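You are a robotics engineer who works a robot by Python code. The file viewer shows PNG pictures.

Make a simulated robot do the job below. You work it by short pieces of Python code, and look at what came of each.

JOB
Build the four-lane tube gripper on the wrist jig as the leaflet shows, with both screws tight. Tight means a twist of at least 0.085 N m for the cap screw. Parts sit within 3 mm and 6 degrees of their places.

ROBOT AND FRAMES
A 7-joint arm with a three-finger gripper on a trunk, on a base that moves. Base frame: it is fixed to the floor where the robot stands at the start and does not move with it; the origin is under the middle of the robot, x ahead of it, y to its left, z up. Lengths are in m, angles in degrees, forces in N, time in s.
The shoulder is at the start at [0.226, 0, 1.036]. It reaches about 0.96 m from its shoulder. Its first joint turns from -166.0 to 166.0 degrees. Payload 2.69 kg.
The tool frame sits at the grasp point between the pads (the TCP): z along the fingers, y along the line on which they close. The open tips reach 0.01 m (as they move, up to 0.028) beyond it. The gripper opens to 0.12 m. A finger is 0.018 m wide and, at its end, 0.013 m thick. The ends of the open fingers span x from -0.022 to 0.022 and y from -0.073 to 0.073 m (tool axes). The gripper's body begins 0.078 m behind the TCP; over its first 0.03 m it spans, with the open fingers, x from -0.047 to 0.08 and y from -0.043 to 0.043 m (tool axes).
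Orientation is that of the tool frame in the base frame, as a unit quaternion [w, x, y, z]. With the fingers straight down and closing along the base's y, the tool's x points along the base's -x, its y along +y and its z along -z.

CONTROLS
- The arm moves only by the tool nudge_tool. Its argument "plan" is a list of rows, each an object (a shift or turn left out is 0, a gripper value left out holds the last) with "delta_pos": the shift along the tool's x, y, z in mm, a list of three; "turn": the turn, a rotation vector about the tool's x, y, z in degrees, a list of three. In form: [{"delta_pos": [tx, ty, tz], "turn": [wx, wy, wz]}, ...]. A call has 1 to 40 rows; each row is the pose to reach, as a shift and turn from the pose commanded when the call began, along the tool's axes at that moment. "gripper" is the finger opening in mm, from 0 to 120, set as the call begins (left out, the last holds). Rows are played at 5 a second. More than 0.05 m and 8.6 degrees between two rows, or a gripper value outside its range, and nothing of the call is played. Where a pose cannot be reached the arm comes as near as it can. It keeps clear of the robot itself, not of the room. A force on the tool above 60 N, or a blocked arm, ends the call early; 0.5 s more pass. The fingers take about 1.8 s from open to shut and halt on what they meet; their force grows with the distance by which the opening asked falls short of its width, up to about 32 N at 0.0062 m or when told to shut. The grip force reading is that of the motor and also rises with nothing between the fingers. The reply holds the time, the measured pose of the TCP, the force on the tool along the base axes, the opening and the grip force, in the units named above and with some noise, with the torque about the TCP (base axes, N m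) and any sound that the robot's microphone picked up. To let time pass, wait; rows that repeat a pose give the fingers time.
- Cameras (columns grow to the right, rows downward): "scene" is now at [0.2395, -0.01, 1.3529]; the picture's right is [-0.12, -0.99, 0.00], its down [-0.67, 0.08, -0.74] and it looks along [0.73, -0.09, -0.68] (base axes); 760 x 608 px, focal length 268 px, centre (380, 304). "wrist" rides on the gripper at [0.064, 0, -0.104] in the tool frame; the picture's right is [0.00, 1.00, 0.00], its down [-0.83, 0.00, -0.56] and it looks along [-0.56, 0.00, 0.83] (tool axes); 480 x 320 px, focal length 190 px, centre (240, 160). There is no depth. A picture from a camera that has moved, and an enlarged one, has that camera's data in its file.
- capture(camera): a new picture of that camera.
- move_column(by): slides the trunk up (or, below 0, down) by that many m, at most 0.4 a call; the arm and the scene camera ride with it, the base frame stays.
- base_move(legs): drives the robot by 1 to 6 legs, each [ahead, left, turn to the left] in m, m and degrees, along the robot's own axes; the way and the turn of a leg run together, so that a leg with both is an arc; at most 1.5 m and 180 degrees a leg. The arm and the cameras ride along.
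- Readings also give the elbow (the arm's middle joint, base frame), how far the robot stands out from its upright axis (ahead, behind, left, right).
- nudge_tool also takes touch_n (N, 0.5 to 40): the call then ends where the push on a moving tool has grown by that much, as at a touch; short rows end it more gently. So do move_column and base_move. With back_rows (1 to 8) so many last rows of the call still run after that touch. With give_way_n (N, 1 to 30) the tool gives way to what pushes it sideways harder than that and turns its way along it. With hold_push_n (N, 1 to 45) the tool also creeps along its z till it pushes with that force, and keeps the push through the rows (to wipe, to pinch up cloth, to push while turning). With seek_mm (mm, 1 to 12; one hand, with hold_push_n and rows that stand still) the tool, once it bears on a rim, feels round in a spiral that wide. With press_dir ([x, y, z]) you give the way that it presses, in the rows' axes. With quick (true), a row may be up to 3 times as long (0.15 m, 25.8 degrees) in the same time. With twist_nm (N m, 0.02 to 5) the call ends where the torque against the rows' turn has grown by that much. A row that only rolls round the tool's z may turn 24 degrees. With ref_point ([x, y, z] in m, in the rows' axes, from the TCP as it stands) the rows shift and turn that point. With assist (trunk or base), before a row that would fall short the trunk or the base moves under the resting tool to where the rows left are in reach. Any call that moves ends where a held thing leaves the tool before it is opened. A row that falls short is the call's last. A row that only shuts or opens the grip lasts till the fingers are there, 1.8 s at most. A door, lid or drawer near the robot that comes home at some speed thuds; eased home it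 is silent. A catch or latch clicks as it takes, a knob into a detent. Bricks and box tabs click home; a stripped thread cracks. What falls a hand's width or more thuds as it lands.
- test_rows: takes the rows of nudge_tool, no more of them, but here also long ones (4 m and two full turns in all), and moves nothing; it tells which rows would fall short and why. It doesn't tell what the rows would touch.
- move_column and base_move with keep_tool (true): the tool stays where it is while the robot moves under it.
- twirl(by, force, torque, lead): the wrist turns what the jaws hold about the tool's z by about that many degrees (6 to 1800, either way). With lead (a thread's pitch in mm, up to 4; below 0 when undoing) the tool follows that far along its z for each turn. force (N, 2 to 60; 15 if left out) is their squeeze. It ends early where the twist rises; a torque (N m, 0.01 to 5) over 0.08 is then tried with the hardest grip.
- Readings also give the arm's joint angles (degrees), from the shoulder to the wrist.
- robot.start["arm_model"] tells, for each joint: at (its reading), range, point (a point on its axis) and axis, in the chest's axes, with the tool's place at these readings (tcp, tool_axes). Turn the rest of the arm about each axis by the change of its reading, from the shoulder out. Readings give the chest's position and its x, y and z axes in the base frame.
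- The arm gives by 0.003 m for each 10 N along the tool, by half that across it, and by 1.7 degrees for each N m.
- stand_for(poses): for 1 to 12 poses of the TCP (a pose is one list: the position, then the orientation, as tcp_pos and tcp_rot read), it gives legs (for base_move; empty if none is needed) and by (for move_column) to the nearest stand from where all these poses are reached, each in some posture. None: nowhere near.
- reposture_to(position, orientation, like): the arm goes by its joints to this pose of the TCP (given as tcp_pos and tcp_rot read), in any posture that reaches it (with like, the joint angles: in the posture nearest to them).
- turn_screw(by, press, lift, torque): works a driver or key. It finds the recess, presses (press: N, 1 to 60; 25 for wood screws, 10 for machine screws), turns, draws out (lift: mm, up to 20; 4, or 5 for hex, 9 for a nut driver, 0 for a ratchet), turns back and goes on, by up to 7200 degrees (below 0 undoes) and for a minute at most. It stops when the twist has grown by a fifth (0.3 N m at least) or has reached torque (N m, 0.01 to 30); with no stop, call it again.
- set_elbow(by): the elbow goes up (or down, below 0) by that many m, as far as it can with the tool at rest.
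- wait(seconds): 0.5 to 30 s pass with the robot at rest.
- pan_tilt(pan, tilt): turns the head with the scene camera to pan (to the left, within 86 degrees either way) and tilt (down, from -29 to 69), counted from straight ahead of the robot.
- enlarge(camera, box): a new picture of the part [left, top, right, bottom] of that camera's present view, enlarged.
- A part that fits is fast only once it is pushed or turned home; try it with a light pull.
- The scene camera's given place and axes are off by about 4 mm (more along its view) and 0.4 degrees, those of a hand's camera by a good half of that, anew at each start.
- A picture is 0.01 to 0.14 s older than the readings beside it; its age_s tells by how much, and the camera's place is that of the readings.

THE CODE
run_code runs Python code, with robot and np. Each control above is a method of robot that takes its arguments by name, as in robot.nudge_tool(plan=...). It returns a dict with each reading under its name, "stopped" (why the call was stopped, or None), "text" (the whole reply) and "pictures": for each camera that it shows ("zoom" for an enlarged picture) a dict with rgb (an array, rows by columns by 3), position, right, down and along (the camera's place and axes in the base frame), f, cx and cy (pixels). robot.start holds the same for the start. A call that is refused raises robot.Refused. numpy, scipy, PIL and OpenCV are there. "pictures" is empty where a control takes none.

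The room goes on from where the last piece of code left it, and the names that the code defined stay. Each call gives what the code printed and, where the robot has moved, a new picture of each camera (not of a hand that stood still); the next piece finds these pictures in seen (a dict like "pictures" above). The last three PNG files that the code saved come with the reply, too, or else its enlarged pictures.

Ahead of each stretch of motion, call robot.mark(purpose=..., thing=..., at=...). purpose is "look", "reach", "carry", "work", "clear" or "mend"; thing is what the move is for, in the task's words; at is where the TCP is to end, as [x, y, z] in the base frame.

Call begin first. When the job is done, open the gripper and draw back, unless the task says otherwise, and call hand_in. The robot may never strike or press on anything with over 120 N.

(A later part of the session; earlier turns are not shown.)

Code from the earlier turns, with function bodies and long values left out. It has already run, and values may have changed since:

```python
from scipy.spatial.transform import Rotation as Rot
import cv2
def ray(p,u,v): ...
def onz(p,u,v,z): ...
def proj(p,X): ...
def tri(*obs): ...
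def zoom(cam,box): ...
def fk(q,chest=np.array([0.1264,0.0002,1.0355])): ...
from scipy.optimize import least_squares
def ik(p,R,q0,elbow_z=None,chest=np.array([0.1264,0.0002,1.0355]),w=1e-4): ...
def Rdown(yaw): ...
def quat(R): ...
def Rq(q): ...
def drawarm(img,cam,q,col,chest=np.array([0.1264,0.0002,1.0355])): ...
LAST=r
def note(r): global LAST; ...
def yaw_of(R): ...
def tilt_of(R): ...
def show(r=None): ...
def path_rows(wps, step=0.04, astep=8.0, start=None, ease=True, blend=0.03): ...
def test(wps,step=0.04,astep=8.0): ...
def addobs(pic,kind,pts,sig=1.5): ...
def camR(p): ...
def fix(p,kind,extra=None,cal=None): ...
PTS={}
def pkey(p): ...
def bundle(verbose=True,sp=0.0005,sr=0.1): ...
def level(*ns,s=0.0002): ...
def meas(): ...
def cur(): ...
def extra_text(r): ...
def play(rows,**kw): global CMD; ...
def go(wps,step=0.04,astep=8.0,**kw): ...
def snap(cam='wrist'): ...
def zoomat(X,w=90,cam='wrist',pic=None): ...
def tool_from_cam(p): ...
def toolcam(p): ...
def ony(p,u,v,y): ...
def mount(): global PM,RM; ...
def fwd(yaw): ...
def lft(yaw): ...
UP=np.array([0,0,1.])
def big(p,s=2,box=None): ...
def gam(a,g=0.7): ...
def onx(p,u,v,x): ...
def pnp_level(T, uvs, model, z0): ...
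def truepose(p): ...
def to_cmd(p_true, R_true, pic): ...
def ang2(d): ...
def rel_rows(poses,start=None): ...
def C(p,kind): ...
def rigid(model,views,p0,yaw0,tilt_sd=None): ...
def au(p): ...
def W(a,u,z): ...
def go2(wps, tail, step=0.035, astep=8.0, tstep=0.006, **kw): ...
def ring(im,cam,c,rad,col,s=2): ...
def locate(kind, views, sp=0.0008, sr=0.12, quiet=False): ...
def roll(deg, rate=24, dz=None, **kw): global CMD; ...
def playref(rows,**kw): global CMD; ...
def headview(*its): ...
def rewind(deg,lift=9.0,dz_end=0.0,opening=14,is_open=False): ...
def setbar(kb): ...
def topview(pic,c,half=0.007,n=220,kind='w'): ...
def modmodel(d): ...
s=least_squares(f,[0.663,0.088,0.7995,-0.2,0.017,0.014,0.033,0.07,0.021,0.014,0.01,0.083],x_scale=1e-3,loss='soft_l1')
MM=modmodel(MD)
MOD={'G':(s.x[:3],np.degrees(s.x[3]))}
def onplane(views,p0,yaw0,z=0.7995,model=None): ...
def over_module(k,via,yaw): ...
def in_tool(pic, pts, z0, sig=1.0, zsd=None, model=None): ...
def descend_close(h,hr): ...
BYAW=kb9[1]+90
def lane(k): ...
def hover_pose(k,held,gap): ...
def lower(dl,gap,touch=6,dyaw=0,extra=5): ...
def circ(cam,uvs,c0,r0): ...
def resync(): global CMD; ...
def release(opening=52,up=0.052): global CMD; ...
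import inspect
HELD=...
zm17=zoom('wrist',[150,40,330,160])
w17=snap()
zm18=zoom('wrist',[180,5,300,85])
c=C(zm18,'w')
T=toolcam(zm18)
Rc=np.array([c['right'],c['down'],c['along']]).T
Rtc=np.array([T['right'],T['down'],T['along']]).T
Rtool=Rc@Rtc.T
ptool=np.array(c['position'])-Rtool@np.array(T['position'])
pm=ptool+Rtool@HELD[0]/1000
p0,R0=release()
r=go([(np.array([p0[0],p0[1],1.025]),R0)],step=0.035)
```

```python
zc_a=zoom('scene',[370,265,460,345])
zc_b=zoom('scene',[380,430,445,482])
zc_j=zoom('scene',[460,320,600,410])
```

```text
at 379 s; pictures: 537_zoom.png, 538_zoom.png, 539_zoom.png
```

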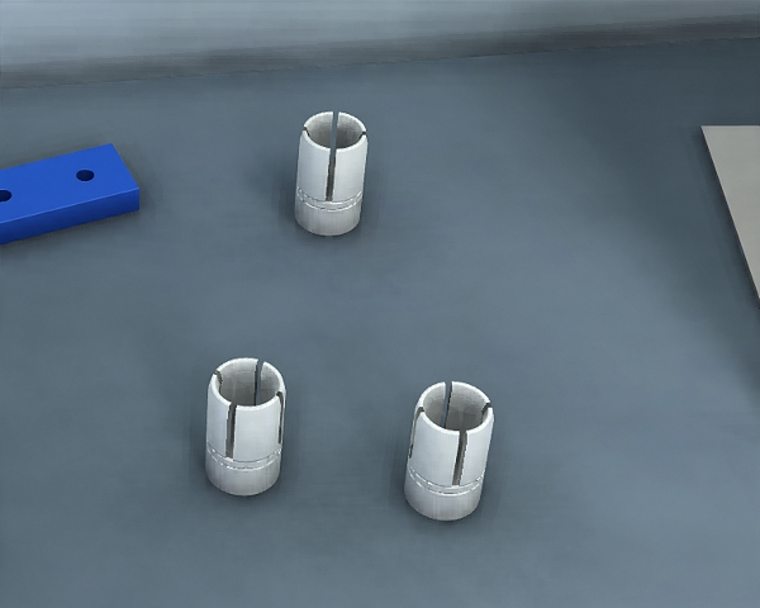

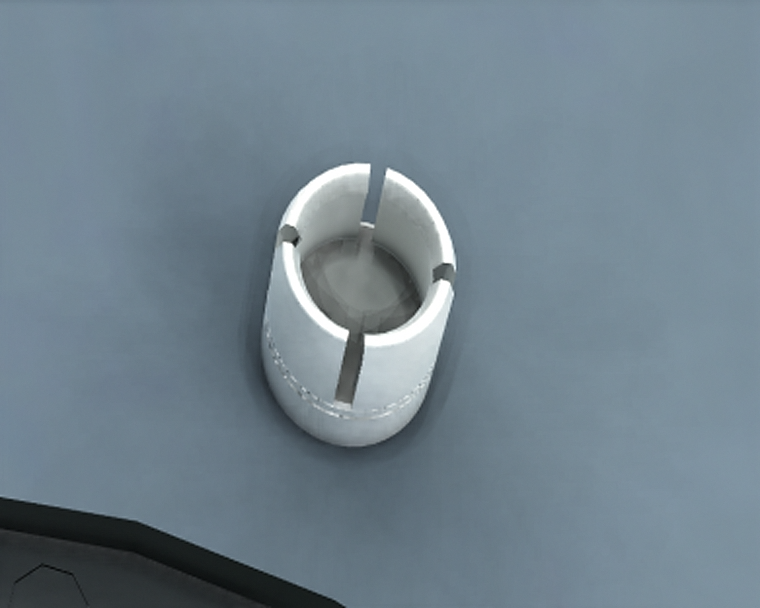

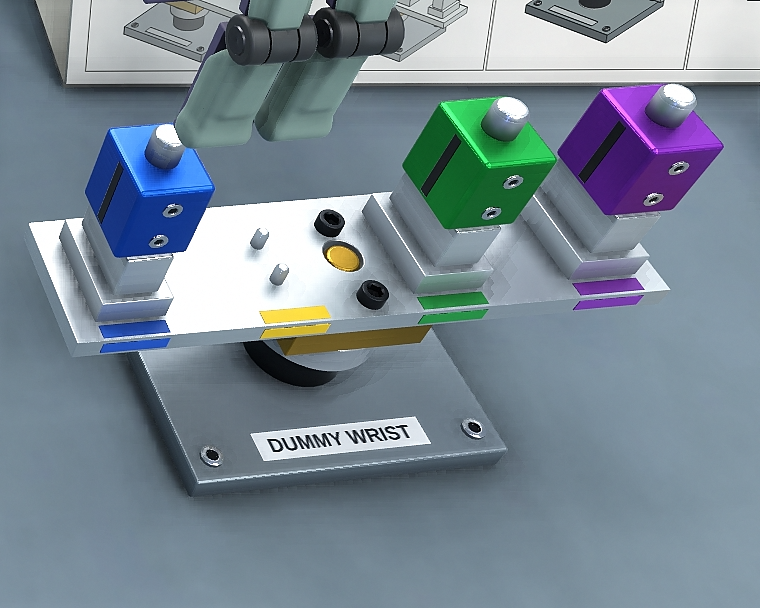

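```python
m=MOD['Y'][0];print(m,au(np.array([m[0],m[1],0.8])))
pe=meas()[0]+np.array([np.cos(np.radians(-102.3)),np.sin(np.radians(-102.3)),0])*0.332
robot.mark(purpose='reach',thing='yellow module',at=[float(round(m[0],4)),float(round(m[1],4)),0.866])
r=note(robot.base_move(legs=[[-0.004,-0.332,0]]));CMD=None
print(r['text'])
```

```text
[ 0.7728 -0.2922  0.7995] [ 0.819 -0.107  0.8  ]
t: 382.2
tcp_pos: [0.7385, -0.2021, 1.0245]
tcp_rot: [-0.001, -0.619, 0.785, 0.002]
wrist_force: [-0.2, -0.5, -0.5]
torque: [0.02, -0.01, 0.0]
opening: 0.0521
gripper_force: 0.1
joint angles: [-22.7, 113.9, 69.4, 110.6, 60.0, 99.2, -3.8]
elbow: [0.8154, 0.1426, 1.1884]
trunk travel left (down, up): [-0.606, 0.007]
robot x, y, heading: [0.2721, 0.1677, -12.6]
stands out: [0.618, 0.306, 0.306, 0.346]
chest position: [0.3928, 0.1397, 1.0295]
chest axes: [[0.976, -0.2179, -0.0001], [0.2179, 0.976, 0.0002], [0.0001, -0.0002, 1.0]]
head pan, tilt: [-6.9, 42.5]
at 382 s; pictures: scene, wrist
```

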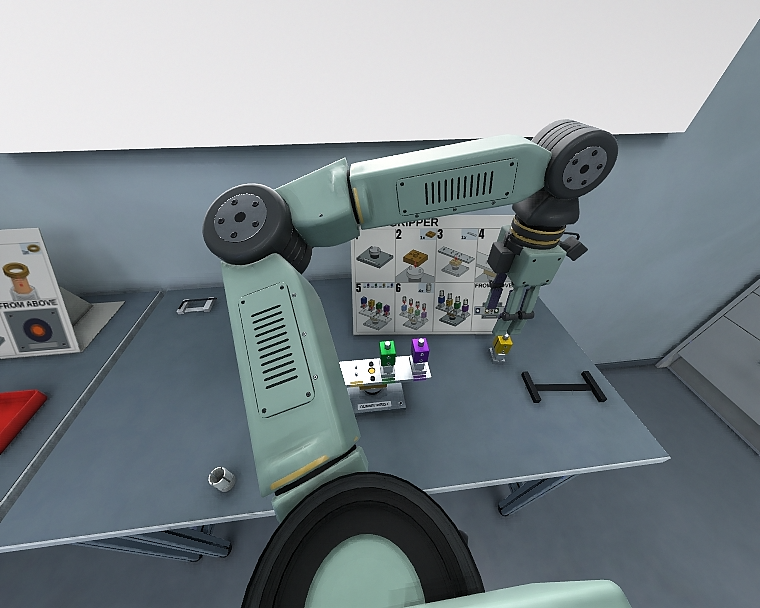

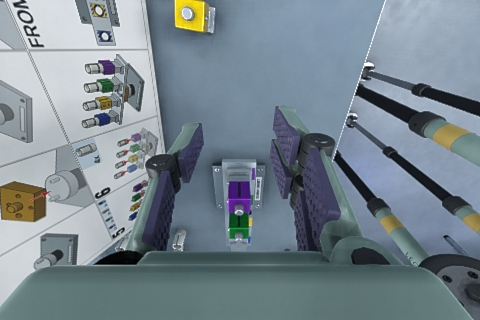

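```python
zy=zoom('scene',[470,315,540,371])
zj2=zoom('scene',[335,330,445,418])
wy=zoom('wrist',[150,0,240,60])
c=C(zy,'s');print(MM)
my=MOD['Y'][1]
Rz=Rot.from_euler('z',my,degrees=True).as_matrix()
print({n:proj(c,Rz@v+MOD['Y'][0]).round(0).tolist() for n,v in MM.items()})
c=C(wy,'w');print({n:proj(c,Rz@v+MOD['Y'][0]).round(0).tolist() for n,v in MM.items()})
c=C(zj2,'s');print({n:proj(c,v).round(0).tolist() for n,v in PTS.items()})
s=seen['scene'];print(au(onz(C(s,'s'),(492,336),0.7995)),au(onz(C(s,'s'),(354,334),0.7995)))
```

```text
{'pin': array([0.    , 0.    , 0.0835]), 'tBL': array([0.0152, 0.0132, 0.0708]), 'bBL': array([0.0152, 0.0132, 0.0349]), 'pBL': array([0.0195, 0.0138, 0.0113]), 'fBL': array([0.0195, 0.0138, 0.    ]), 'tBR': array([ 0.0152, -0.0132,  0.0708]), 'bBR': array([ 0.0152, -0.0132,  0.0349]), 'pBR': array([ 0.0195, -0.0138,  0.0113]), 'fBR': array([ 0.0195, -0.0138,  0.    ]), 'tFL': array([-0.0152,  0.0132,  0.0708]), 'bFL': array([-0.0152,  0.0132,  0.0349]), 'pFL': array([-0.0195,  0.0138,  0.0113]), 'fFL': array([-0.0195,  0.0138,  0.    ]), 'tFR': array([-0.0152, -0.0132,  0.0708]), 'bFR': array([-0.0152, -0.0132,  0.0349]), 'pFR': array([-0.0195, -0.0138,  0.0113]), 'fFR': array([-0.0195, -0.0138,  0.    ])}
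{'pin': [395.0, 220.0], 'tBL': [292.0, 203.0], 'bBL': [245.0, 308.0], 'pBL': [208.0, 358.0], 'fBL': [195.0, 388.0], 'tBR': [417.0, 206.0], 'bBR': [365.0, 311.0], 'pBR': [330.0, 361.0], 'fBR': [315.0, 391.0], 'tFL': [333.0, 315.0], 'bFL': [283.0, 419.0], 'pFL': [254.0, 500.0], 'fFL': [240.0, 530.0], 'tFR': [463.0, 318.0], 'bFR': [407.0, 423.0], 'pFR': [381.0, 504.0], 'fFR': [365.0, 534.0]}
{'pin': [196.0, 73.0], 'tBL': [137.0, 142.0], 'bBL': [179.0, 146.0], 'pBL': [184.0, 147.0], 'fBL': [194.0, 148.0], 'tBR': [132.0, -21.0], 'bBR': [177.0, 4.0], 'pBR': [183.0, 10.0], 'fBR': [193.0, 16.0], 'tFL': [283.0, 169.0], 'bFL': [306.0, 169.0], 'pFL': [335.0, 174.0], 'fFL': [340.0, 174.0], 'tFR': [289.0, 9.0], 'bFR': [313.0, 30.0], 'pFR': [343.0, 41.0], 'fFR': [348.0, 46.0]}
{'Aa': [1002.0, 490.0], 'Aa0': [989.0, 514.0], 'Ab': [1175.0, 621.0], 'Ab0': [1158.0, 644.0], 'Abig': [1099.0, 659.0], 'Ac': [1086.0, 751.0], 'Ac0': [1070.0, 773.0], 'Ad': [909.0, 607.0], 'Ad0': [898.0, 631.0], 'As1': [1077.0, 566.0], 'As2': [1017.0, 648.0], 'Asmall': [986.0, 571.0], 'BBL': [1190.0, 289.0], 'BBR': [1909.0, 282.0], 'BFL': [1255.0, 451.0], 'BFR': [2024.0, 439.0], 'Bh': [1595.0, 363.0], 'Bhb': [1563.0, 308.0], 'Bhf': [1618.0, 404.0], 'JBL': [55.0, 268.0], 'JBR': [432.0, 231.0], 'JFL': [61.0, 583.0], 'JFR': [491.0, 536.0], 'Jbig': [196.0, 314.0], 'JsBL': [83.0, 286.0], 'JsBR': [409.0, 255.0], 'JsFL': [90.0, 546.0], 'JsFR': [453.0, 507.0], 'Jsmall': [315.0, 304.0], 'Ytop': [1173.0, 37.0], 'Na': [962.0, 512.0], 'Nb': [1028.0, 702.0], 'Nbig': [927.0, 674.0], 'Nc': [849.0, 718.0], 'Nd': [794.0, 525.0], 'Ns1': [974.0, 605.0], 'Ns2': [859.0, 614.0], 'Nsmall': [887.0, 550.0], 'Ha': [361.0, 343.0], 'Hb': [164.0, 362.0], 'Hbig': [193.0, 280.0], 'Hc': [155.0, 210.0], 'Hd': [339.0, 193.0], 'Hs1': [261.0, 334.0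], 'Hsmall': [316.0, 268.0], 'BpBb': [1896.0, 330.0], 'BpBf': [1920.0, 364.0], 'BpGb': [1489.0, 319.0], 'BpGf': [1523.0, 382.0], 'BpPb': [1289.0, 315.0], 'BpPf': [1323.0, 391.0], 'BpYb': [1692.0, 324.0], 'BpYf': [1723.0, 373.0], 'Lh': [252.0, 282.0], 'Lhb': [258.0, 341.0], 'Lhf': [248.0, 242.0], 'LpGb': [363.0, 287.0], 'LpGf': [353.0, 224.0], 'LpYb': [145.0, 302.0], 'LpYf': [142.0, 252.0], 'Mblue': [-735.0, -129.0], 'S1': [-546.0, -233.0], 'S2': [-459.0, -253.0], 'hBL': [-582.0, -228.0], 'hBR': [-413.0, -266.0], 'hFL': [-580.0, -182.0], 'hFL0': [-571.0, -163.0], 'hFR': [-406.0, -223.0], 'hFR0': [-400.0, -203.0], 'LpBb': [-76.0, 317.0], 'LpBf': [-74.0, 281.0], 'LpPb': [578.0, 273.0], 'LpPf': [559.0, 197.0], 'LBL': [666.0, 324.0], 'LFL': [620.0, 166.0], 'LBR': [-159.0, 410.0], 'LFR': [-146.0, 241.0]}
Traceback (most recent call last):
  File "code143", line 10, in <module>
    s=seen['scene'];print(au(onz(C(s,'s'),(492,336),0.7995)),au(onz(C(s,'s'),(354,334),0.7995)))
                             ~~~^^^^^^^^^^^^^^^^^^^^^^^^^^^
TypeError: onz() missing 1 required positional argument: 'z'
at 382 s; pictures: 542_zoom.png, 543_zoom.png, 544_zoom.png
```

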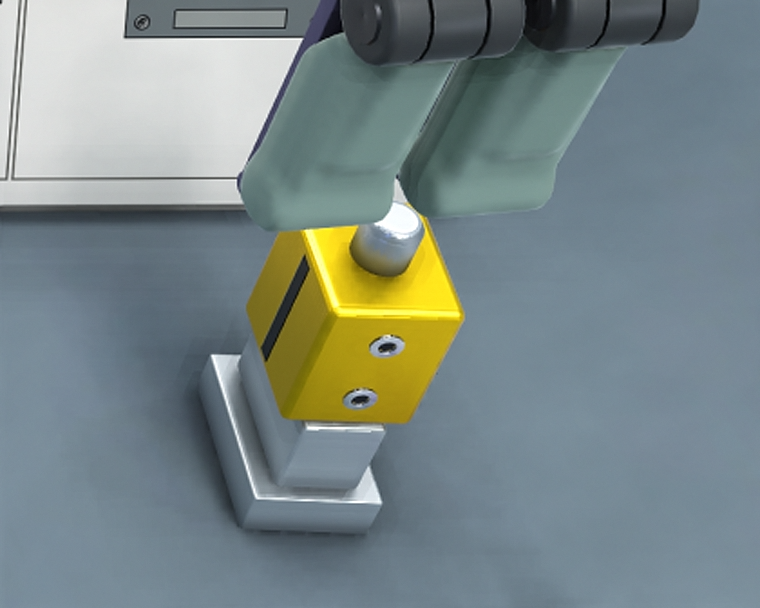

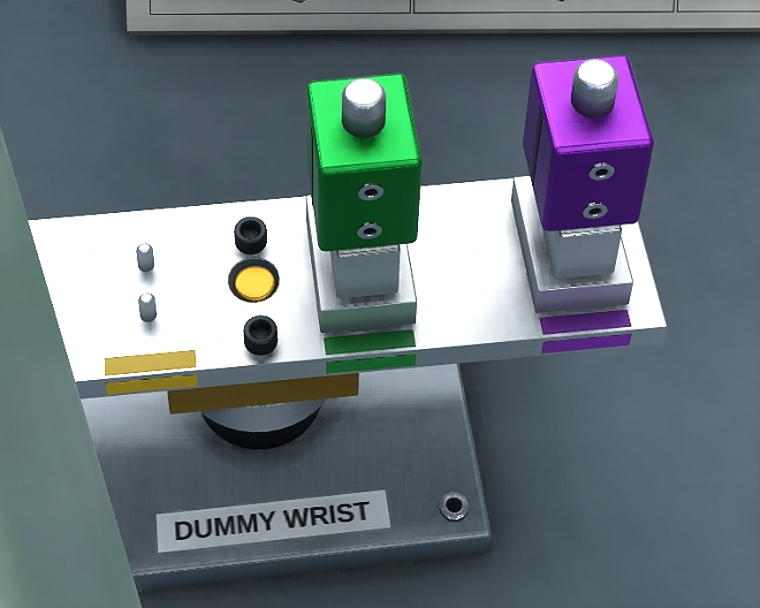

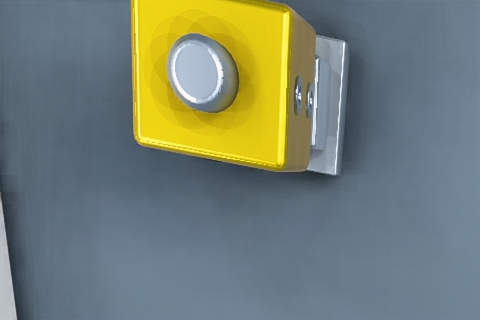

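```python
c=C(zy,'s');print(au(onz(c,100,210,0.7995)))
resync()
p0,R0=cur()
via=[(np.array([0.766,-0.274,0.975]),Rdown(69.5))]
r=over_module('Y',via,my+90)
zm20=zoom('wrist',[165,70,315,170])
```

```text
[ 0.895 -0.094  0.8  ]
t 384.3 p [0.7737, -0.2925, 0.8942] yaw 68.14 tilt [-0.06  0.09] F [-0.3, -0.6, 0.1] T [0.0, 0.01, 0.01] open 0.0539 gf 0.1 q [-9.2, 104.4, 86.9, 101.7, 75.2, 90.2, 6.3] stopped None
   meas-cmd mm [ 0.4 -0.1 -0.8] deg [ 0.09  0.06 -0.02] chest z 1.0295
at 384 s; pictures: scene, wrist, 547_zoom.png
```

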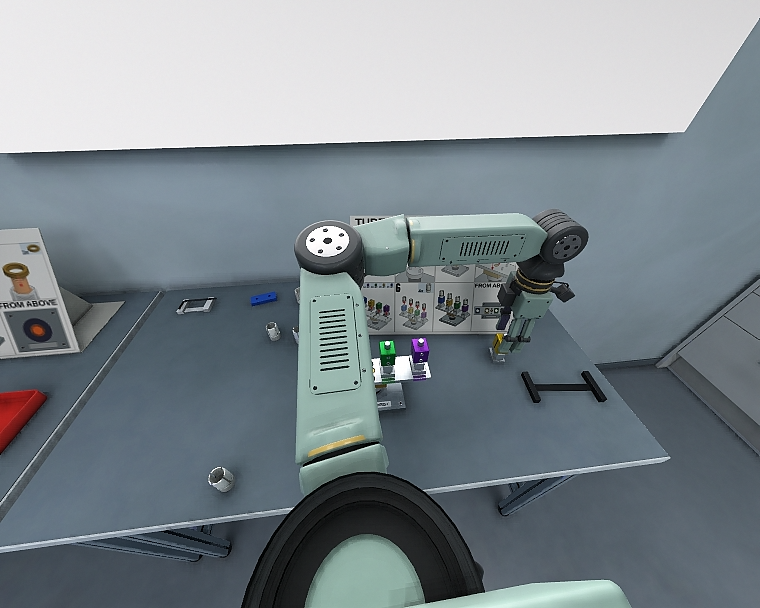

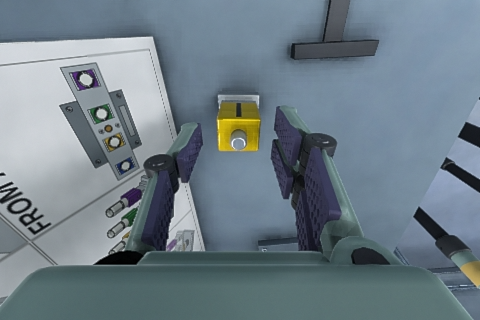

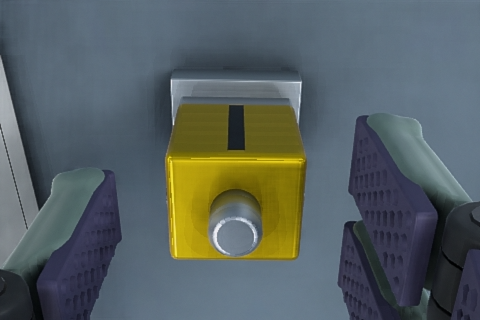

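```python
zl=zoom('wrist',[30,55,180,185])
h,hr=in_tool(zm20,dict(tBR=(165,154),tFR=(307,157),tFL=(299,260),tBL=(172,259),pin=(234,237),pBR=(170,78),pFR=(302,80),fBR=(172,71),fFR=(300,72)),0.0950,zsd=0.0007)
assert abs(h[0])<4 and abs(h[1])<4 and abs(hr)<3
r=descend_close(h,hr)
zm21=zoom('wrist',[165,85,315,185])
```

```text
in tool [ 1.17  1.14 92.83] 0.41 3.1
t 385.6 p [0.7718, -0.2941, 0.8674] yaw 67.67 tilt [-0.06  0.1 ] F [0.4, -0.1, -0.2] T [-0.02, -0.02, -0.01] open 0.0539 gf 0.1 q [-8.9, 102.6, 89.2, 102.6, 77.4, 88.2, 6.2] stopped None
   meas-cmd mm [-0.4 -0.9 -0.8] deg [ 0.09  0.06 -0.09] chest z 1.0295
t 386.7 p [0.7716, -0.2943, 0.8673] yaw 67.67 tilt [-0.06  0.1 ] F [-0.3, -0.1, 0.1] T [0.0, 0.0, 0.01] open 0.032 gf 31.9 q [-8.9, 102.6, 89.2, 102.6, 77.5, 88.2, 6.2] stopped None
['mean force: [0.3, -0.08, -0.1]']
   meas-cmd mm [-0.6 -1.1 -0.9] deg [ 0.09  0.06 -0.09] chest z 1.0295
at 387 s; pictures: scene, wrist, 549_zoom.png, 552_zoom.png
```

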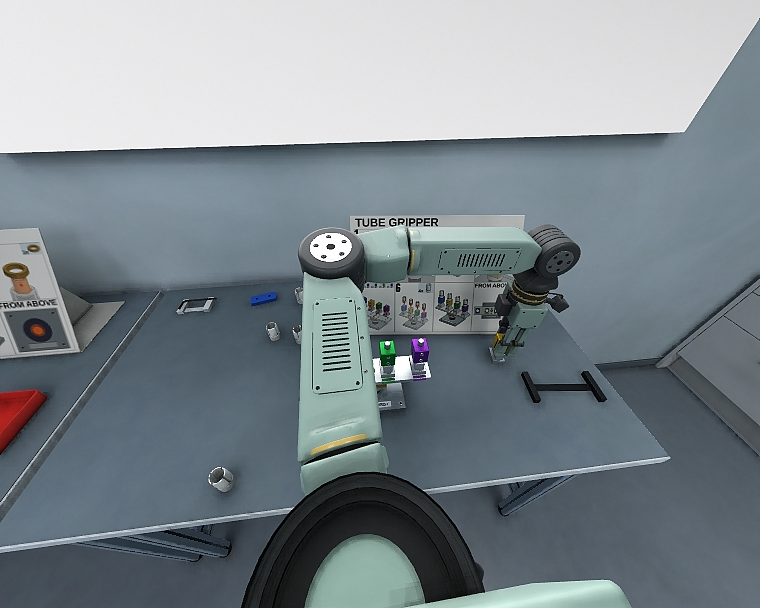

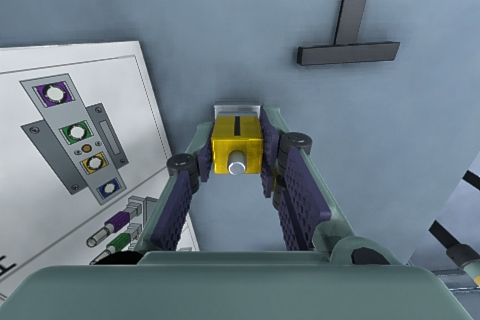

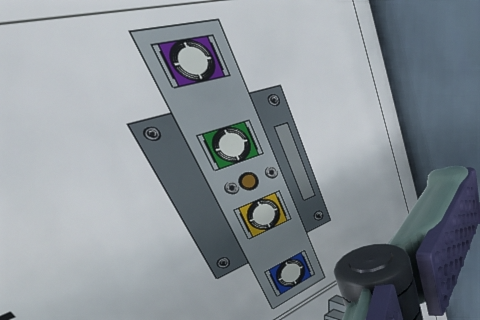

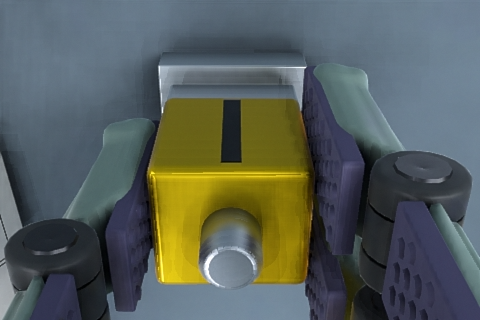

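```python
HELD=in_tool(zm21,dict(tBR=(148,171),tFR=(314,172),tFL=(304,283),tBL=(159,282),pin=(230,268),pBR=(159,65),pFR=(307,66),fBR=(161,52),fFR=(305,53)),0.0672,zsd=0.0007)
resync()
p0,R0=cur();print(p0)
pt,Rt=hover_pose('Y',HELD,0.0133);print(pt,au(pt))
robot.mark(purpose='carry',thing='yellow module',at=[float(x) for x in (pt-UP*0.0133).round(4)])
a,u,_=au(pt)
wps=[(p0+UP*0.035,R0),(W(0.803,-0.06,0.975),Rdown(70)),(W(0.782,0.02,1.035),Rdown(73)),(W(0.772,0.09,1.05),Rdown(75.5)),(W(a,u-0.035,1.05),Rt),(W(a,u-0.006,1.038),Rt),(W(a,u,1.01),Rt),(pt+UP*0.022,Rt)]
test(wps)
```

```text
in tool [-0.84  0.45 67.1 ] -0.02 2.9
[ 0.7725 -0.2942  0.8683]
[0.8003 0.052  0.9557] [0.767 0.235 0.956]
14 every row is in reach
at 387 s; pictures: scene, wrist
```

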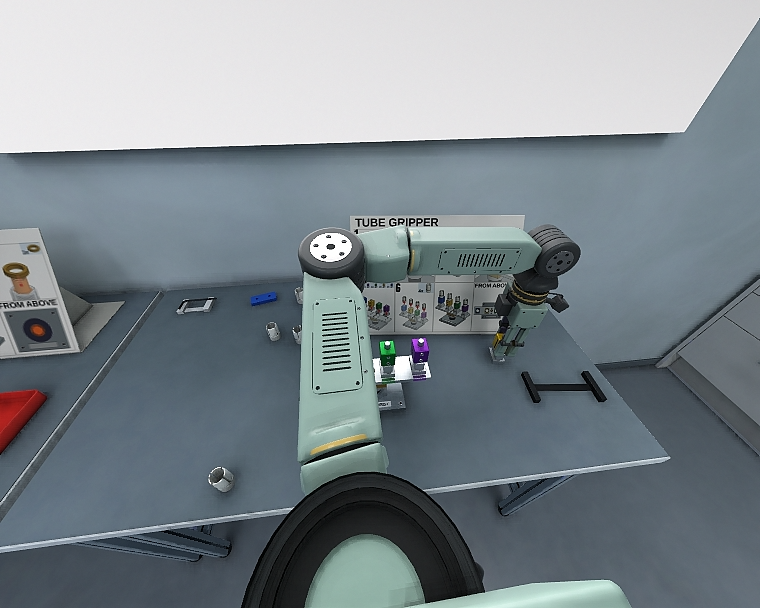

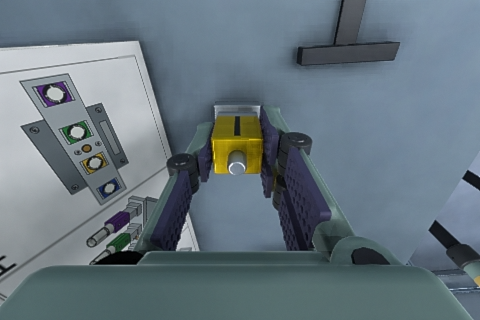

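```python
r=go2(wps,pt,step=0.03,tstep=0.0055)
zm22=zoom('wrist',[150,0,330,120])
c=C(zm22,'w')
print({n:proj(c,PTS[n]).round(0).tolist() for n in PTS if n in('Lh','Lhb','Lhf','JFL','JFR','JBL','JBR','JsFL','JsFR','JsBL','JsBR','LBR','LFR')})
RB=Rot.from_euler('z',BYAW,degrees=True).as_matrix()
print({n:proj(c,RB@v+lane('G')).round(0).tolist() for n,v in MM.items()})
```

```text
t 391.6 p [0.7994, 0.0531, 0.9544] yaw 76.67 tilt [-0.2 -0.3] F [0.6, 0.1, -1.1] T [0.0, 0.0, 0.03] open 0.032 gf 32.4 q [-70.3, 102.6, 65.6, 132.6, 63.9, 98.3, 23.7] stopped None
   meas-cmd mm [-0.9  1.1 -1.3] deg [-0.3  0.2 -0.2] chest z 1.0292
{'JBL': [128.0, 314.0], 'JBR': [88.0, -18.0], 'JFL': [341.0, 314.0], 'JFR': [381.0, -16.0], 'JsBL': [144.0, 298.0], 'JsBR': [116.0, 15.0], 'JsFL': [325.0, 298.0], 'JsFR': [354.0, 17.0], 'Lh': [234.0, 206.0], 'Lhb': [293.0, 206.0], 'Lhf': [193.0, 205.0], 'LBR': [295.0, 477.0], 'LFR': [175.0, 477.0]}
{'pin': [231.0, 98.0], 'tBL': [156.0, 175.0], 'bBL': [175.0, 156.0], 'pBL': [169.0, 149.0], 'fBL': [173.0, 146.0], 'tBR': [143.0, 5.0], 'bBR': [167.0, 27.0], 'pBR': [161.0, 33.0], 'fBR': [166.0, 37.0], 'tFL': [307.0, 176.0], 'bFL': [292.0, 156.0], 'pFL': [299.0, 150.0], 'fFL': [295.0, 146.0], 'tFR': [319.0, 6.0], 'bFR': [298.0, 27.0], 'pFR': [306.0, 33.0], 'fFR': [301.0, 37.0]}
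at 392 s; pictures: scene, wrist, 558_zoom.png
```

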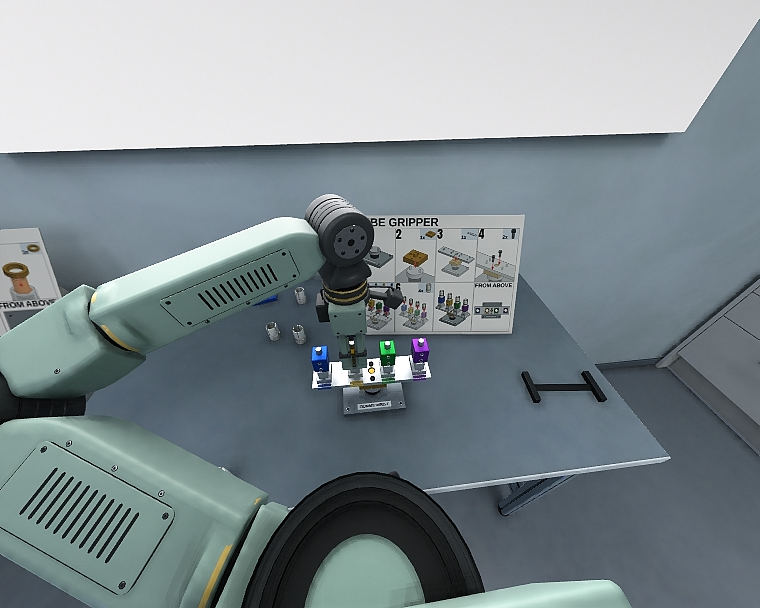

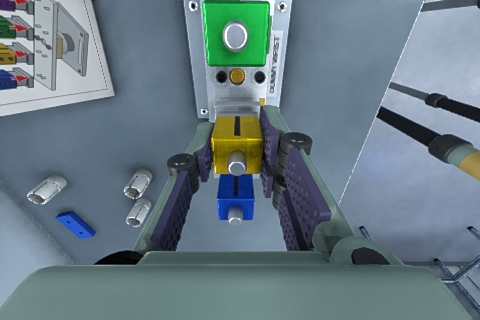

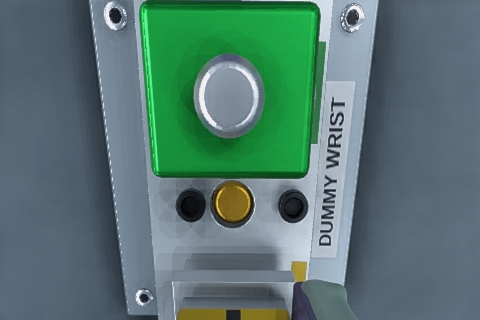

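```python
locate('w',[(zm22,dict(Lh=(233,204),JsBL=(143.5,297),JsBR=(115,15),JsFR=(353,17),JBL=(127,314)),1.0)])
ptool,Rtool=truepose(zm22);pm=ptool+Rtool@HELD[0]/1000
print(ptool,(pm-lane('Y'))*1000, Rtool[:,2], np.degrees(np.arctan2(Rtool[1,1],Rtool[0,1])))
zc_a2=zoom('scene',[245,275,335,355])
zj3=zoom('scene',[305,330,440,420])
```

```text
locate w [0.3 0.3 0. ] [ 0.02  0.04 -0.01] res [ 0.   0.8 -0.   0.4  0.2 -0.3 -0.3 -0.5  0.4 -0.4]
[0.8002 0.0531 0.9544] [-0.2647  0.7981 12.0408] [-0.0025 -0.0044 -1.    ] 166.66410689841197
at 392 s; pictures: 560_zoom.png, 561_zoom.png
```

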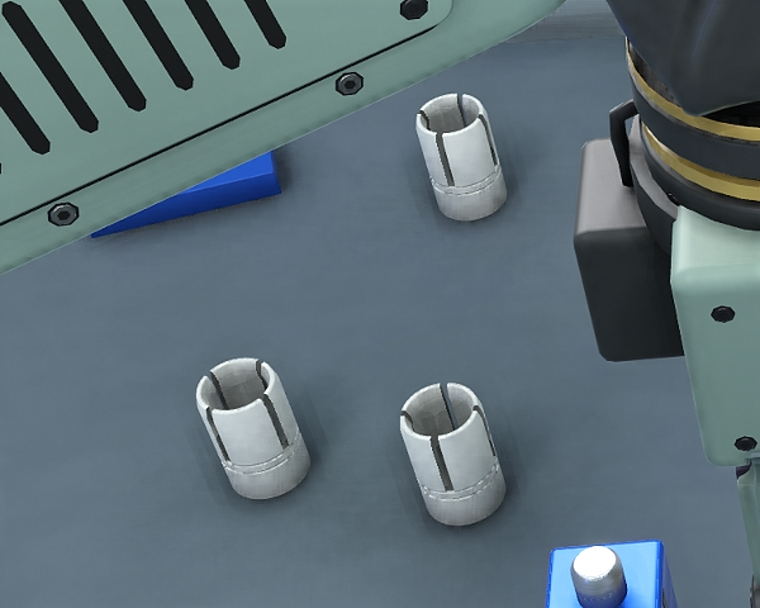

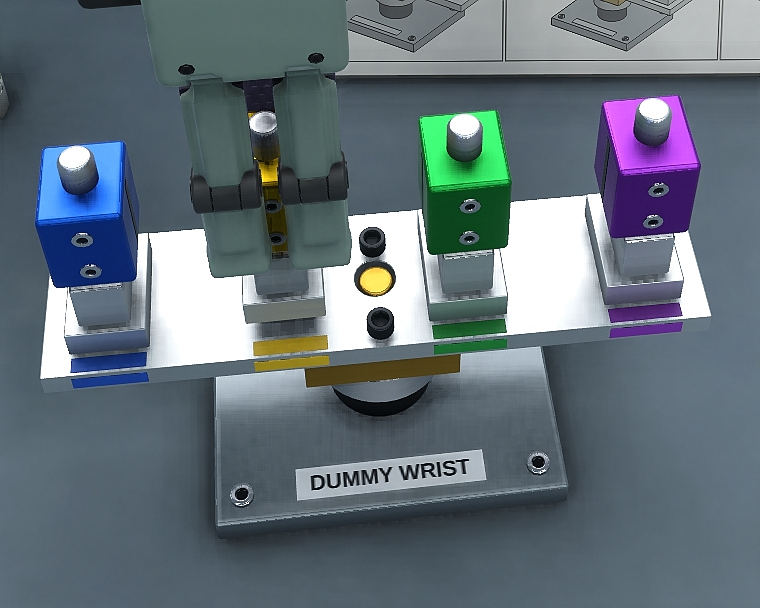

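```python
robot.mark(purpose='work',thing='yellow module',at=[0.8003,0.052,0.942])
r=lower((0.0001,-0.0004),0.0133,touch=13,extra=11)
zj4=zoom('scene',[305,330,440,420])
```

```text
t 394.1 p [0.7988, 0.0517, 0.9433] yaw 76.60 tilt [-0.06 -0.48] F [-0.9, -3.1, 1.0] T [-0.07, 0.07, 0.02] open 0.032 gf 31.8 q [-70.4, 101.7, 67.1, 133.3, 65.3, 97.4, 23.7] stopped stopped in row 10: the force on the tool changed by as much as was asked; the commanded pose now lies on the row's line, as far along as the tool got
['heard: snap', "stopped in row 10: the force on the tool changed by as much as was asked; the commanded pose now lies on the row's line, as far along as the tool got"]
   meas-cmd mm [-1.6  0.1 11.9] deg [-0.48  0.06 -0.27] chest z 1.029
true [0.8021 0.0526 0.9443]
at 394 s; pictures: scene, wrist, 564_zoom.png
```

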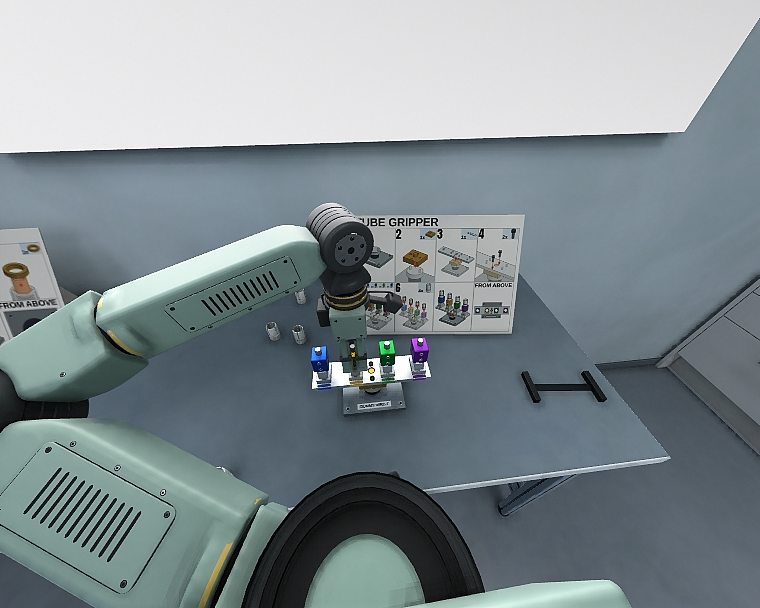

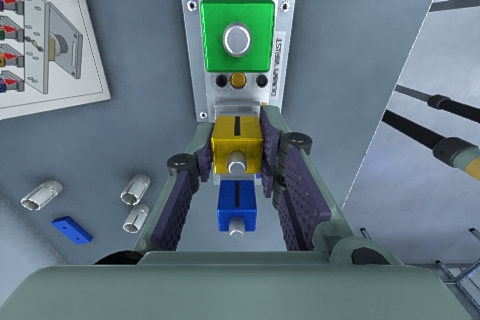

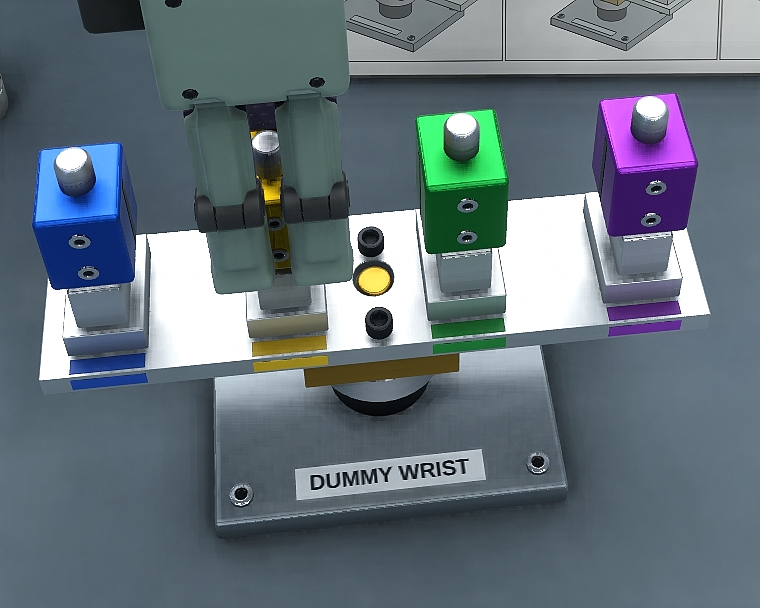

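```python
SL={'1':[(zc_a,[(335,112),(305,130),(333,149),(365,133)]),(zc_a2,[(459,94),(421,113),(439,133),(481,115)])],
'2':[(zc_a,[(260,360),(215,373),(232,405),(282,392)]),(zc_a2,[(259,361),(211,374),(209,407),(265,397)])],
'3':[(zc_a,[(449,381),(421,408),(464,430),(489,405)]),(zc_a2,[(443,383),(403,413),(434,435),(476,406)])],
'4':[(zc_b,[(378,166),(290,231),(357,332),(445,268)])]}
G0={'1':(1.147,0.130),'2':(1.026,0.216),'3':(0.990,0.153),'4':(0.708,0.320)}
def fcol(x):
    e=[]
    for i,k in enumerate('1234'):
        cx,cy,yw=x[2+3*i:5+3*i]
        for pic,uv in SL[k]:
            c=C(pic,'s')
            for j,q in enumerate(uv):
                t=yw+j*np.pi/2
                e+=list(proj(c,np.array([cx+x[0]*np.cos(t),cy+x[0]*np.sin(t),x[1]]))-q)
    return np.array(e)
x0=[0.011,0.843]
for k in '1234': x0+=[*G0[k],np.radians(-20)]
s=least_squares(fcol,x0,x_scale=[1e-3,1e-3]+[1e-3,1e-3,1e-2]*4)
print(s.x[:2],np.abs(s.fun).max(),s.fun.round(1))
COL={k:(s.x[2+3*i:4+3*i],np.degrees(s.x[4+3*i])) for i,k in enumerate('1234')}
for k,(p,y) in COL.items(): print(k,p.round(4),round(y,1),au(np.array([*p,0.8])))
import PIL.Image as I
ims=[]
for pic,ks in ((zc_a,'123'),(zc_a2,'123'),(zc_b,'4')):
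    a=pic['rgb'].copy();c=C(pic,'s')
    for k in ks:
        for z,rr in ((s.x[1],0.0125),(0.7995,0.0125)):
            for t in np.linspace(0,2*np.pi,40):
                q=proj(c,np.array([COL[k][0][0]+rr*np.cos(t),COL[k][0][1]+rr*np.sin(t),z]));cv2.circle(a,(int(round(q[0])),int(round(q[1]))),1,(255,0,0),-1)
    ims.append(a)
I.fromarray(np.hstack([ims[0][:,150:560],ims[1][:,150:560],ims[2][:,200:520]])).save('col.png')
```

```text
[0.0117 0.8434] 3.0427189476455396 [ 0.2  0.8  0.  -0.8  1.   0.4 -0.8 -0.3  0.4  0.2 -0.7 -1.2  1.2  0.4 -1.3  0.4  0.7  1.2  1.7 -0.6  2.3 -0.3 -3.   1.2  0.9 -0.2 -2.3 -1.   1.9
  0.8 -2.  -1.7 -1.   1.   0.6  0.7 -1.2  1.1 -0.1 -1.2  0.8 -0.3  0.3 -1.4  1.   0.7 -0.5  0.2 -0.1  0.4 -0.8 -1.1 -0.4  1.5  1.3 -0.9]
1 [1.1434 0.1295] -25.2 [1.083 0.389 0.8  ]
2 [1.0249 0.2152] -45.2 [0.948 0.445 0.8  ]
3 [0.9906 0.1523] -14.0 [0.929 0.376 0.8  ]
4 [0.7101 0.3178] -32.1 [0.618 0.473 0.8  ]
at 394 s; pictures: col.png
```

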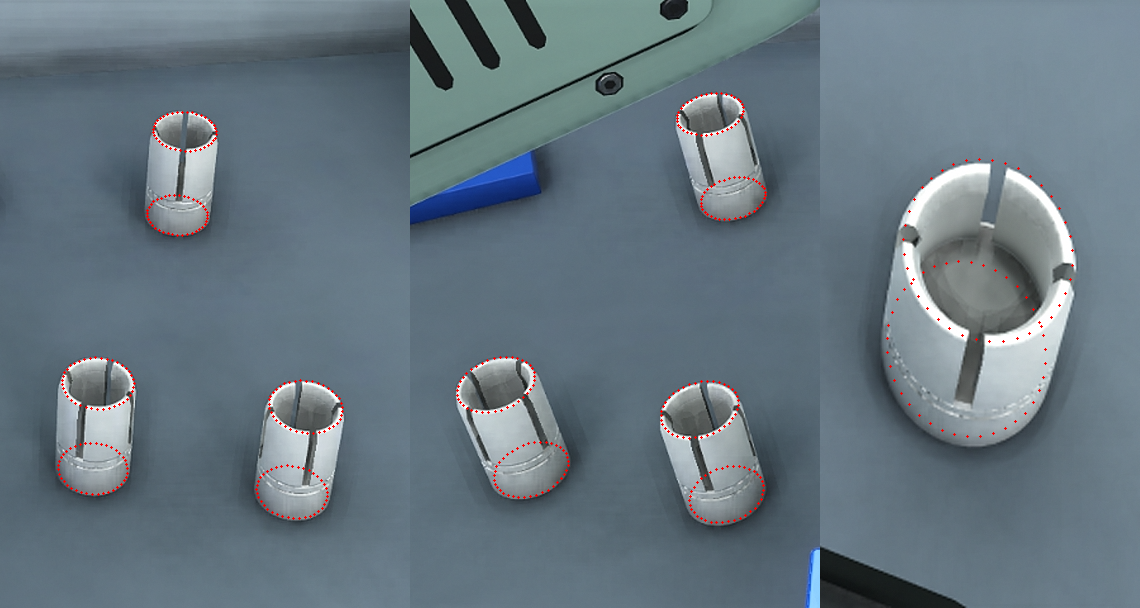

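```python
def full(z,kind='s'):
    c=dict(C(z,kind));c.update(f=268,cx=380,cy=304);return c
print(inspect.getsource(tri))
c1=full(zc_a);c2=full(zc_a2)
for n,u1,u2 in (('TL',(481,209),(350,215.5)),('BL',(472,325),(353,334)),('TR',(649,209),(524.5,215)),('BR',(629,323),(512,333))):
    try: print(n,au(tri([(c1,u1),(c2,u2)])))
    except Exception as e: print(e)
q=lambda R:[float(v) for v in Rot.from_matrix(R).as_quat()[[3,0,1,2]]]
CZ=0.836
for k in '1234':
    p,y=COL[k]
    print(k,robot.stand_for(poses=[[float(p[0]),float(p[1]),CZ]+q(Rdown(y+90))])['text'])
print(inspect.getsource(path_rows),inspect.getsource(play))
```

```text
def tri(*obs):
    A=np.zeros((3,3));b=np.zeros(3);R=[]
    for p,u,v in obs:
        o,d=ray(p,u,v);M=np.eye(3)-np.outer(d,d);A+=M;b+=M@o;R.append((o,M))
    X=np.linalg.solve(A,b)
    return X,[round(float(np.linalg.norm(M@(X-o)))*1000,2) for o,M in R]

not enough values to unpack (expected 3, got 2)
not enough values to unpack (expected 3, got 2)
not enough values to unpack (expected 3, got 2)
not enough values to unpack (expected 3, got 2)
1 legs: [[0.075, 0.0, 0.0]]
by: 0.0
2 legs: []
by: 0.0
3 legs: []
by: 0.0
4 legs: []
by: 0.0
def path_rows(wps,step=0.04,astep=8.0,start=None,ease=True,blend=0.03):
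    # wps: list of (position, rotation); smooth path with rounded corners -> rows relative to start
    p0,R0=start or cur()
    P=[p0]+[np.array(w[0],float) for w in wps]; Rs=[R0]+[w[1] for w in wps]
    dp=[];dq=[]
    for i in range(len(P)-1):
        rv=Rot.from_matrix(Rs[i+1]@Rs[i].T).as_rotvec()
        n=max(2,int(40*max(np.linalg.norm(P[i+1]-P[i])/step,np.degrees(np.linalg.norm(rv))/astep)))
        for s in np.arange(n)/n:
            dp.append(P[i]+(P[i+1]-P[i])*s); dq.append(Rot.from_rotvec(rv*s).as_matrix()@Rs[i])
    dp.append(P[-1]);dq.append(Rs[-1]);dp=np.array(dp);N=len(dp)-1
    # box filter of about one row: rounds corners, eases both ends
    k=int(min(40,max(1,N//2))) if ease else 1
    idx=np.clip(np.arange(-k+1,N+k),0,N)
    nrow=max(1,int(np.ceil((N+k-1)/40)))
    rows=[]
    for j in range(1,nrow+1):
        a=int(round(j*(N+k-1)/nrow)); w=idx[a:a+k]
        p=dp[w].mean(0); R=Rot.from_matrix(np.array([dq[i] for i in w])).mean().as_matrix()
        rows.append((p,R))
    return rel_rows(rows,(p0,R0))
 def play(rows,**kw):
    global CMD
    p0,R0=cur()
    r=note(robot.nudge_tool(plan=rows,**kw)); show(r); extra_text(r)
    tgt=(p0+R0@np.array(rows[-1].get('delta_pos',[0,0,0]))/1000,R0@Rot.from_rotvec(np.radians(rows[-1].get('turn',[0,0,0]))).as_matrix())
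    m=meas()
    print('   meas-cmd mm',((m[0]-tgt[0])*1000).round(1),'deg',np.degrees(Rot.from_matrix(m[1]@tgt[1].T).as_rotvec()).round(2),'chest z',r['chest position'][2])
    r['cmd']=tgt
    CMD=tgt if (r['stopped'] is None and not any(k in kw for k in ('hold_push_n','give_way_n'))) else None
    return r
at 394 s; pictures: scene, wrist
```

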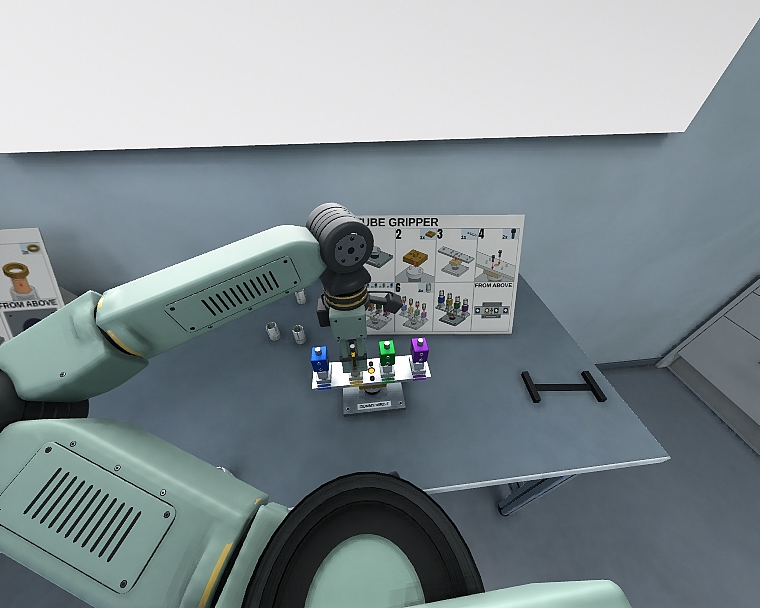

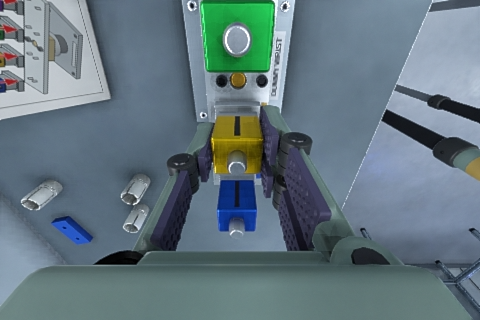

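```python
for n,u1,u2 in (('TL',(481,209),(350,215.5)),('BL',(472,325),(353,334)),('TR',(649,209),(524.5,215)),('BR',(629,323),(512,333))):
    X,e=tri((c1,*u1),(c2,*u2));print(n,au(X),e)
p,y=COL['1'];Rt=Rdown(y+90)
for dz in (0,):
    wps=[(W(0.767,0.235,1.02),Rdown(76.9)),(W(0.9,0.39,0.98),Rdown(70)),(np.array([*p,0.90]),Rt),(np.array([*p,CZ]),Rt)]
    test(wps)
print(au(np.array(LAST['chest position'])))
```

```text
TL [1.079 0.224 1.065] [0.15, 0.15]
BL [0.928 0.24  0.805] [1.23, 1.23]
TR [ 1.034 -0.194  1.064] [0.13, 0.13]
BR [ 0.872 -0.167  0.823] [0.29, 0.29]
15 every row is in reach
[0.35  0.226 1.029]
at 394 s; pictures: scene, wrist
```

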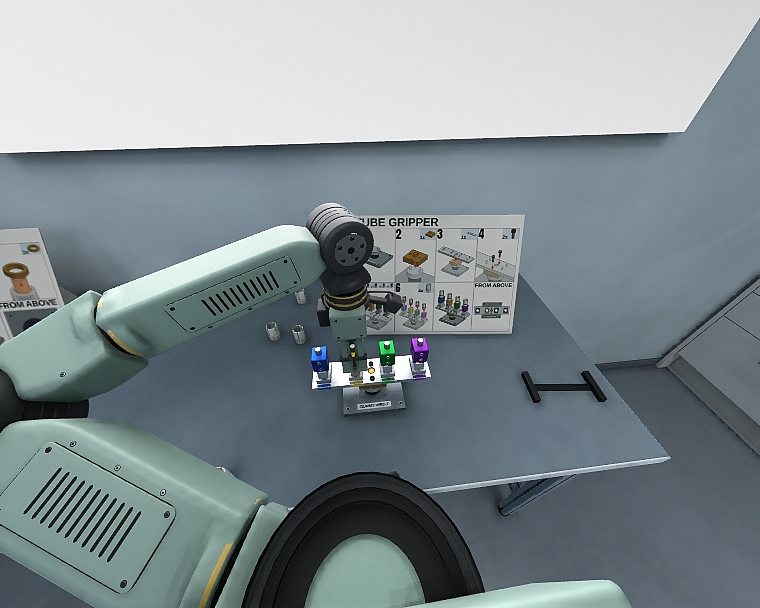

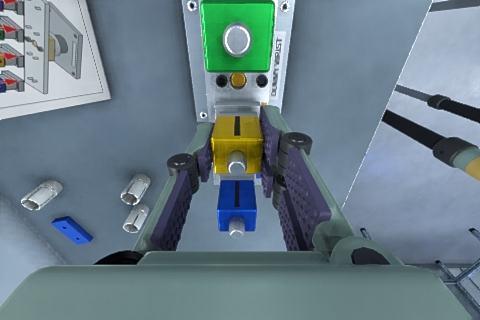

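```python
def col_pose(k,yaw=None):
    p,y=COL[k];Rt=Rdown(y+90 if yaw is None else yaw)
    return np.array([p[0],p[1],CZ])-Rt@np.array([0,0.0004,0]),Rt
robot.mark(purpose='clear',thing='yellow module',at=[0.8003,0.052,1.0])
p0,R0=release(opening=52)
pt,Rt=col_pose('3')
robot.mark(purpose='reach',thing='collet',at=[float(x) for x in pt.round(4)])
wps=[(p0+UP*0.062,R0),(W(0.80,0.29,1.02),R0),(W(0.905,0.367,0.965),Rt),(pt+UP*0.085,Rt),(pt+UP*0.04,Rt)]
r=go2(wps,pt,step=0.04,tstep=0.009)
zk1=zoom('wrist',[165,85,315,185])
```

```text
t 394.9 p [0.8005, 0.0537, 0.9443] yaw 76.76 tilt [0. 0.] F [0.2, -0.3, 1.1] T [-0.01, 0.01, 0.02] open 0.0525 gf 0.1 q [-70.4, 101.9, 67.2, 133.3, 65.5, 97.7, 23.8] stopped None
['mean force: [-0.12, -0.93, 0.01]']
   meas-cmd mm [ 0.1  2.1 -0. ] deg [-0.    0.   -0.11] chest z 1.0292
t 398.5 p [0.9898, 0.1527, 0.8362] yaw 76.19 tilt [-0.11 -0.23] F [0.1, 0.0, 0.3] T [-0.01, 0.0, 0.01] open 0.0525 gf 0.1 q [-68.5, 95.6, 88.4, 103.1, 83.9, 90.2, 56.5] stopped None
   meas-cmd mm [-1.1  0.5  0.2] deg [-0.23  0.11  0.2 ] chest z 1.029
at 399 s; pictures: scene, wrist, 576_zoom.png
```

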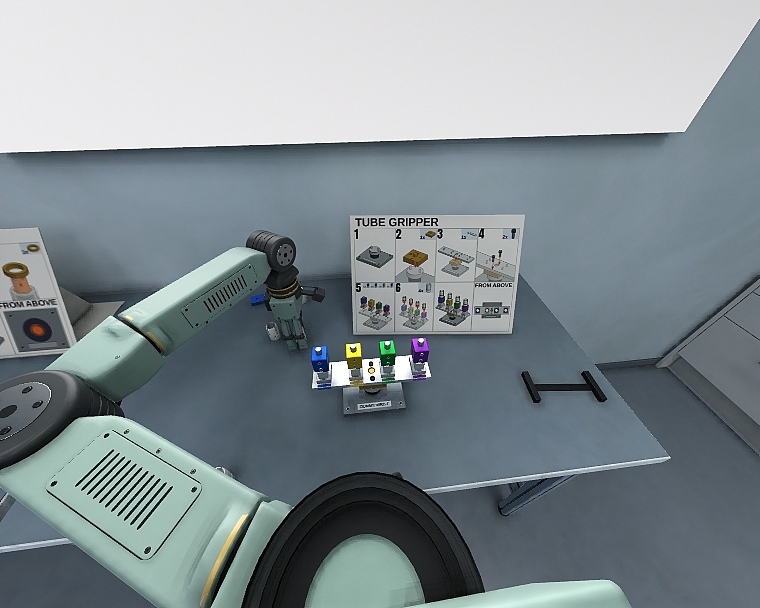

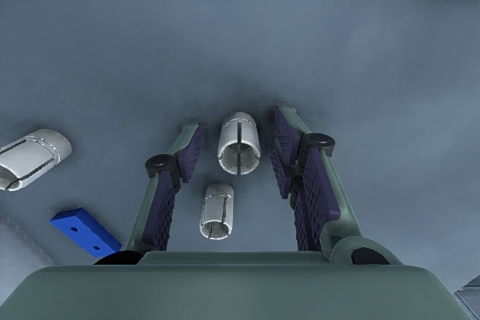

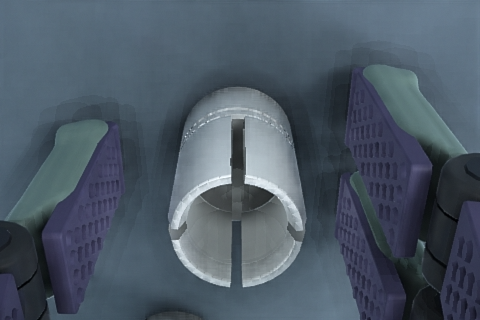

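```python
CH=0.0439
def col_in_tool(pic,slots,foot=None,z0=None,zsd=0.0007,rr=0.0117):
    # slots: near(+x), right(+y), far(-x), left(-y) on the top rim; foot: image point of the foot's near edge; returns the foot's centre in the tool frame
    T=toolcam(pic)
    def f(x):
        e=[]
        for j,uv in enumerate(slots):
            if uv is None: continue
            t=x[3]+j*np.pi/2;e+=list(proj(T,np.array([x[0]+rr*np.cos(t),x[1]+rr*np.sin(t),x[2]-CH]))-uv)
        if foot is not None: e+=list((proj(T,np.array([x[0]+0.0129,x[1],x[2]]))-foot)*np.array([0.3,0.7]))
        if z0: e.append((x[2]-z0)/zsd)
        return np.array(e)
    s=least_squares(f,[0,0,0.0365,0],x_scale=[1e-3]*3+[1e-2]);print('collet in tool',(s.x[:3]*1000).round(2),np.degrees(s.x[3]).round(2),s.fun.round(1))
    return s.x[:3]*1000,np.degrees(s.x[3])
h,hr=col_in_tool(zk1,[(238,181),(297,234),(237,283),(177,233)],(236,87),0.0365)
```

```text
collet in tool [ 0.55  1.65 36.82] 0.25 [-0.2 -0.9  1.2  0.5 -0.3 -0.7 -0.8  0.6  0.5  1.1  0.5]
at 399 s; pictures: none, as the robot has not moved
```

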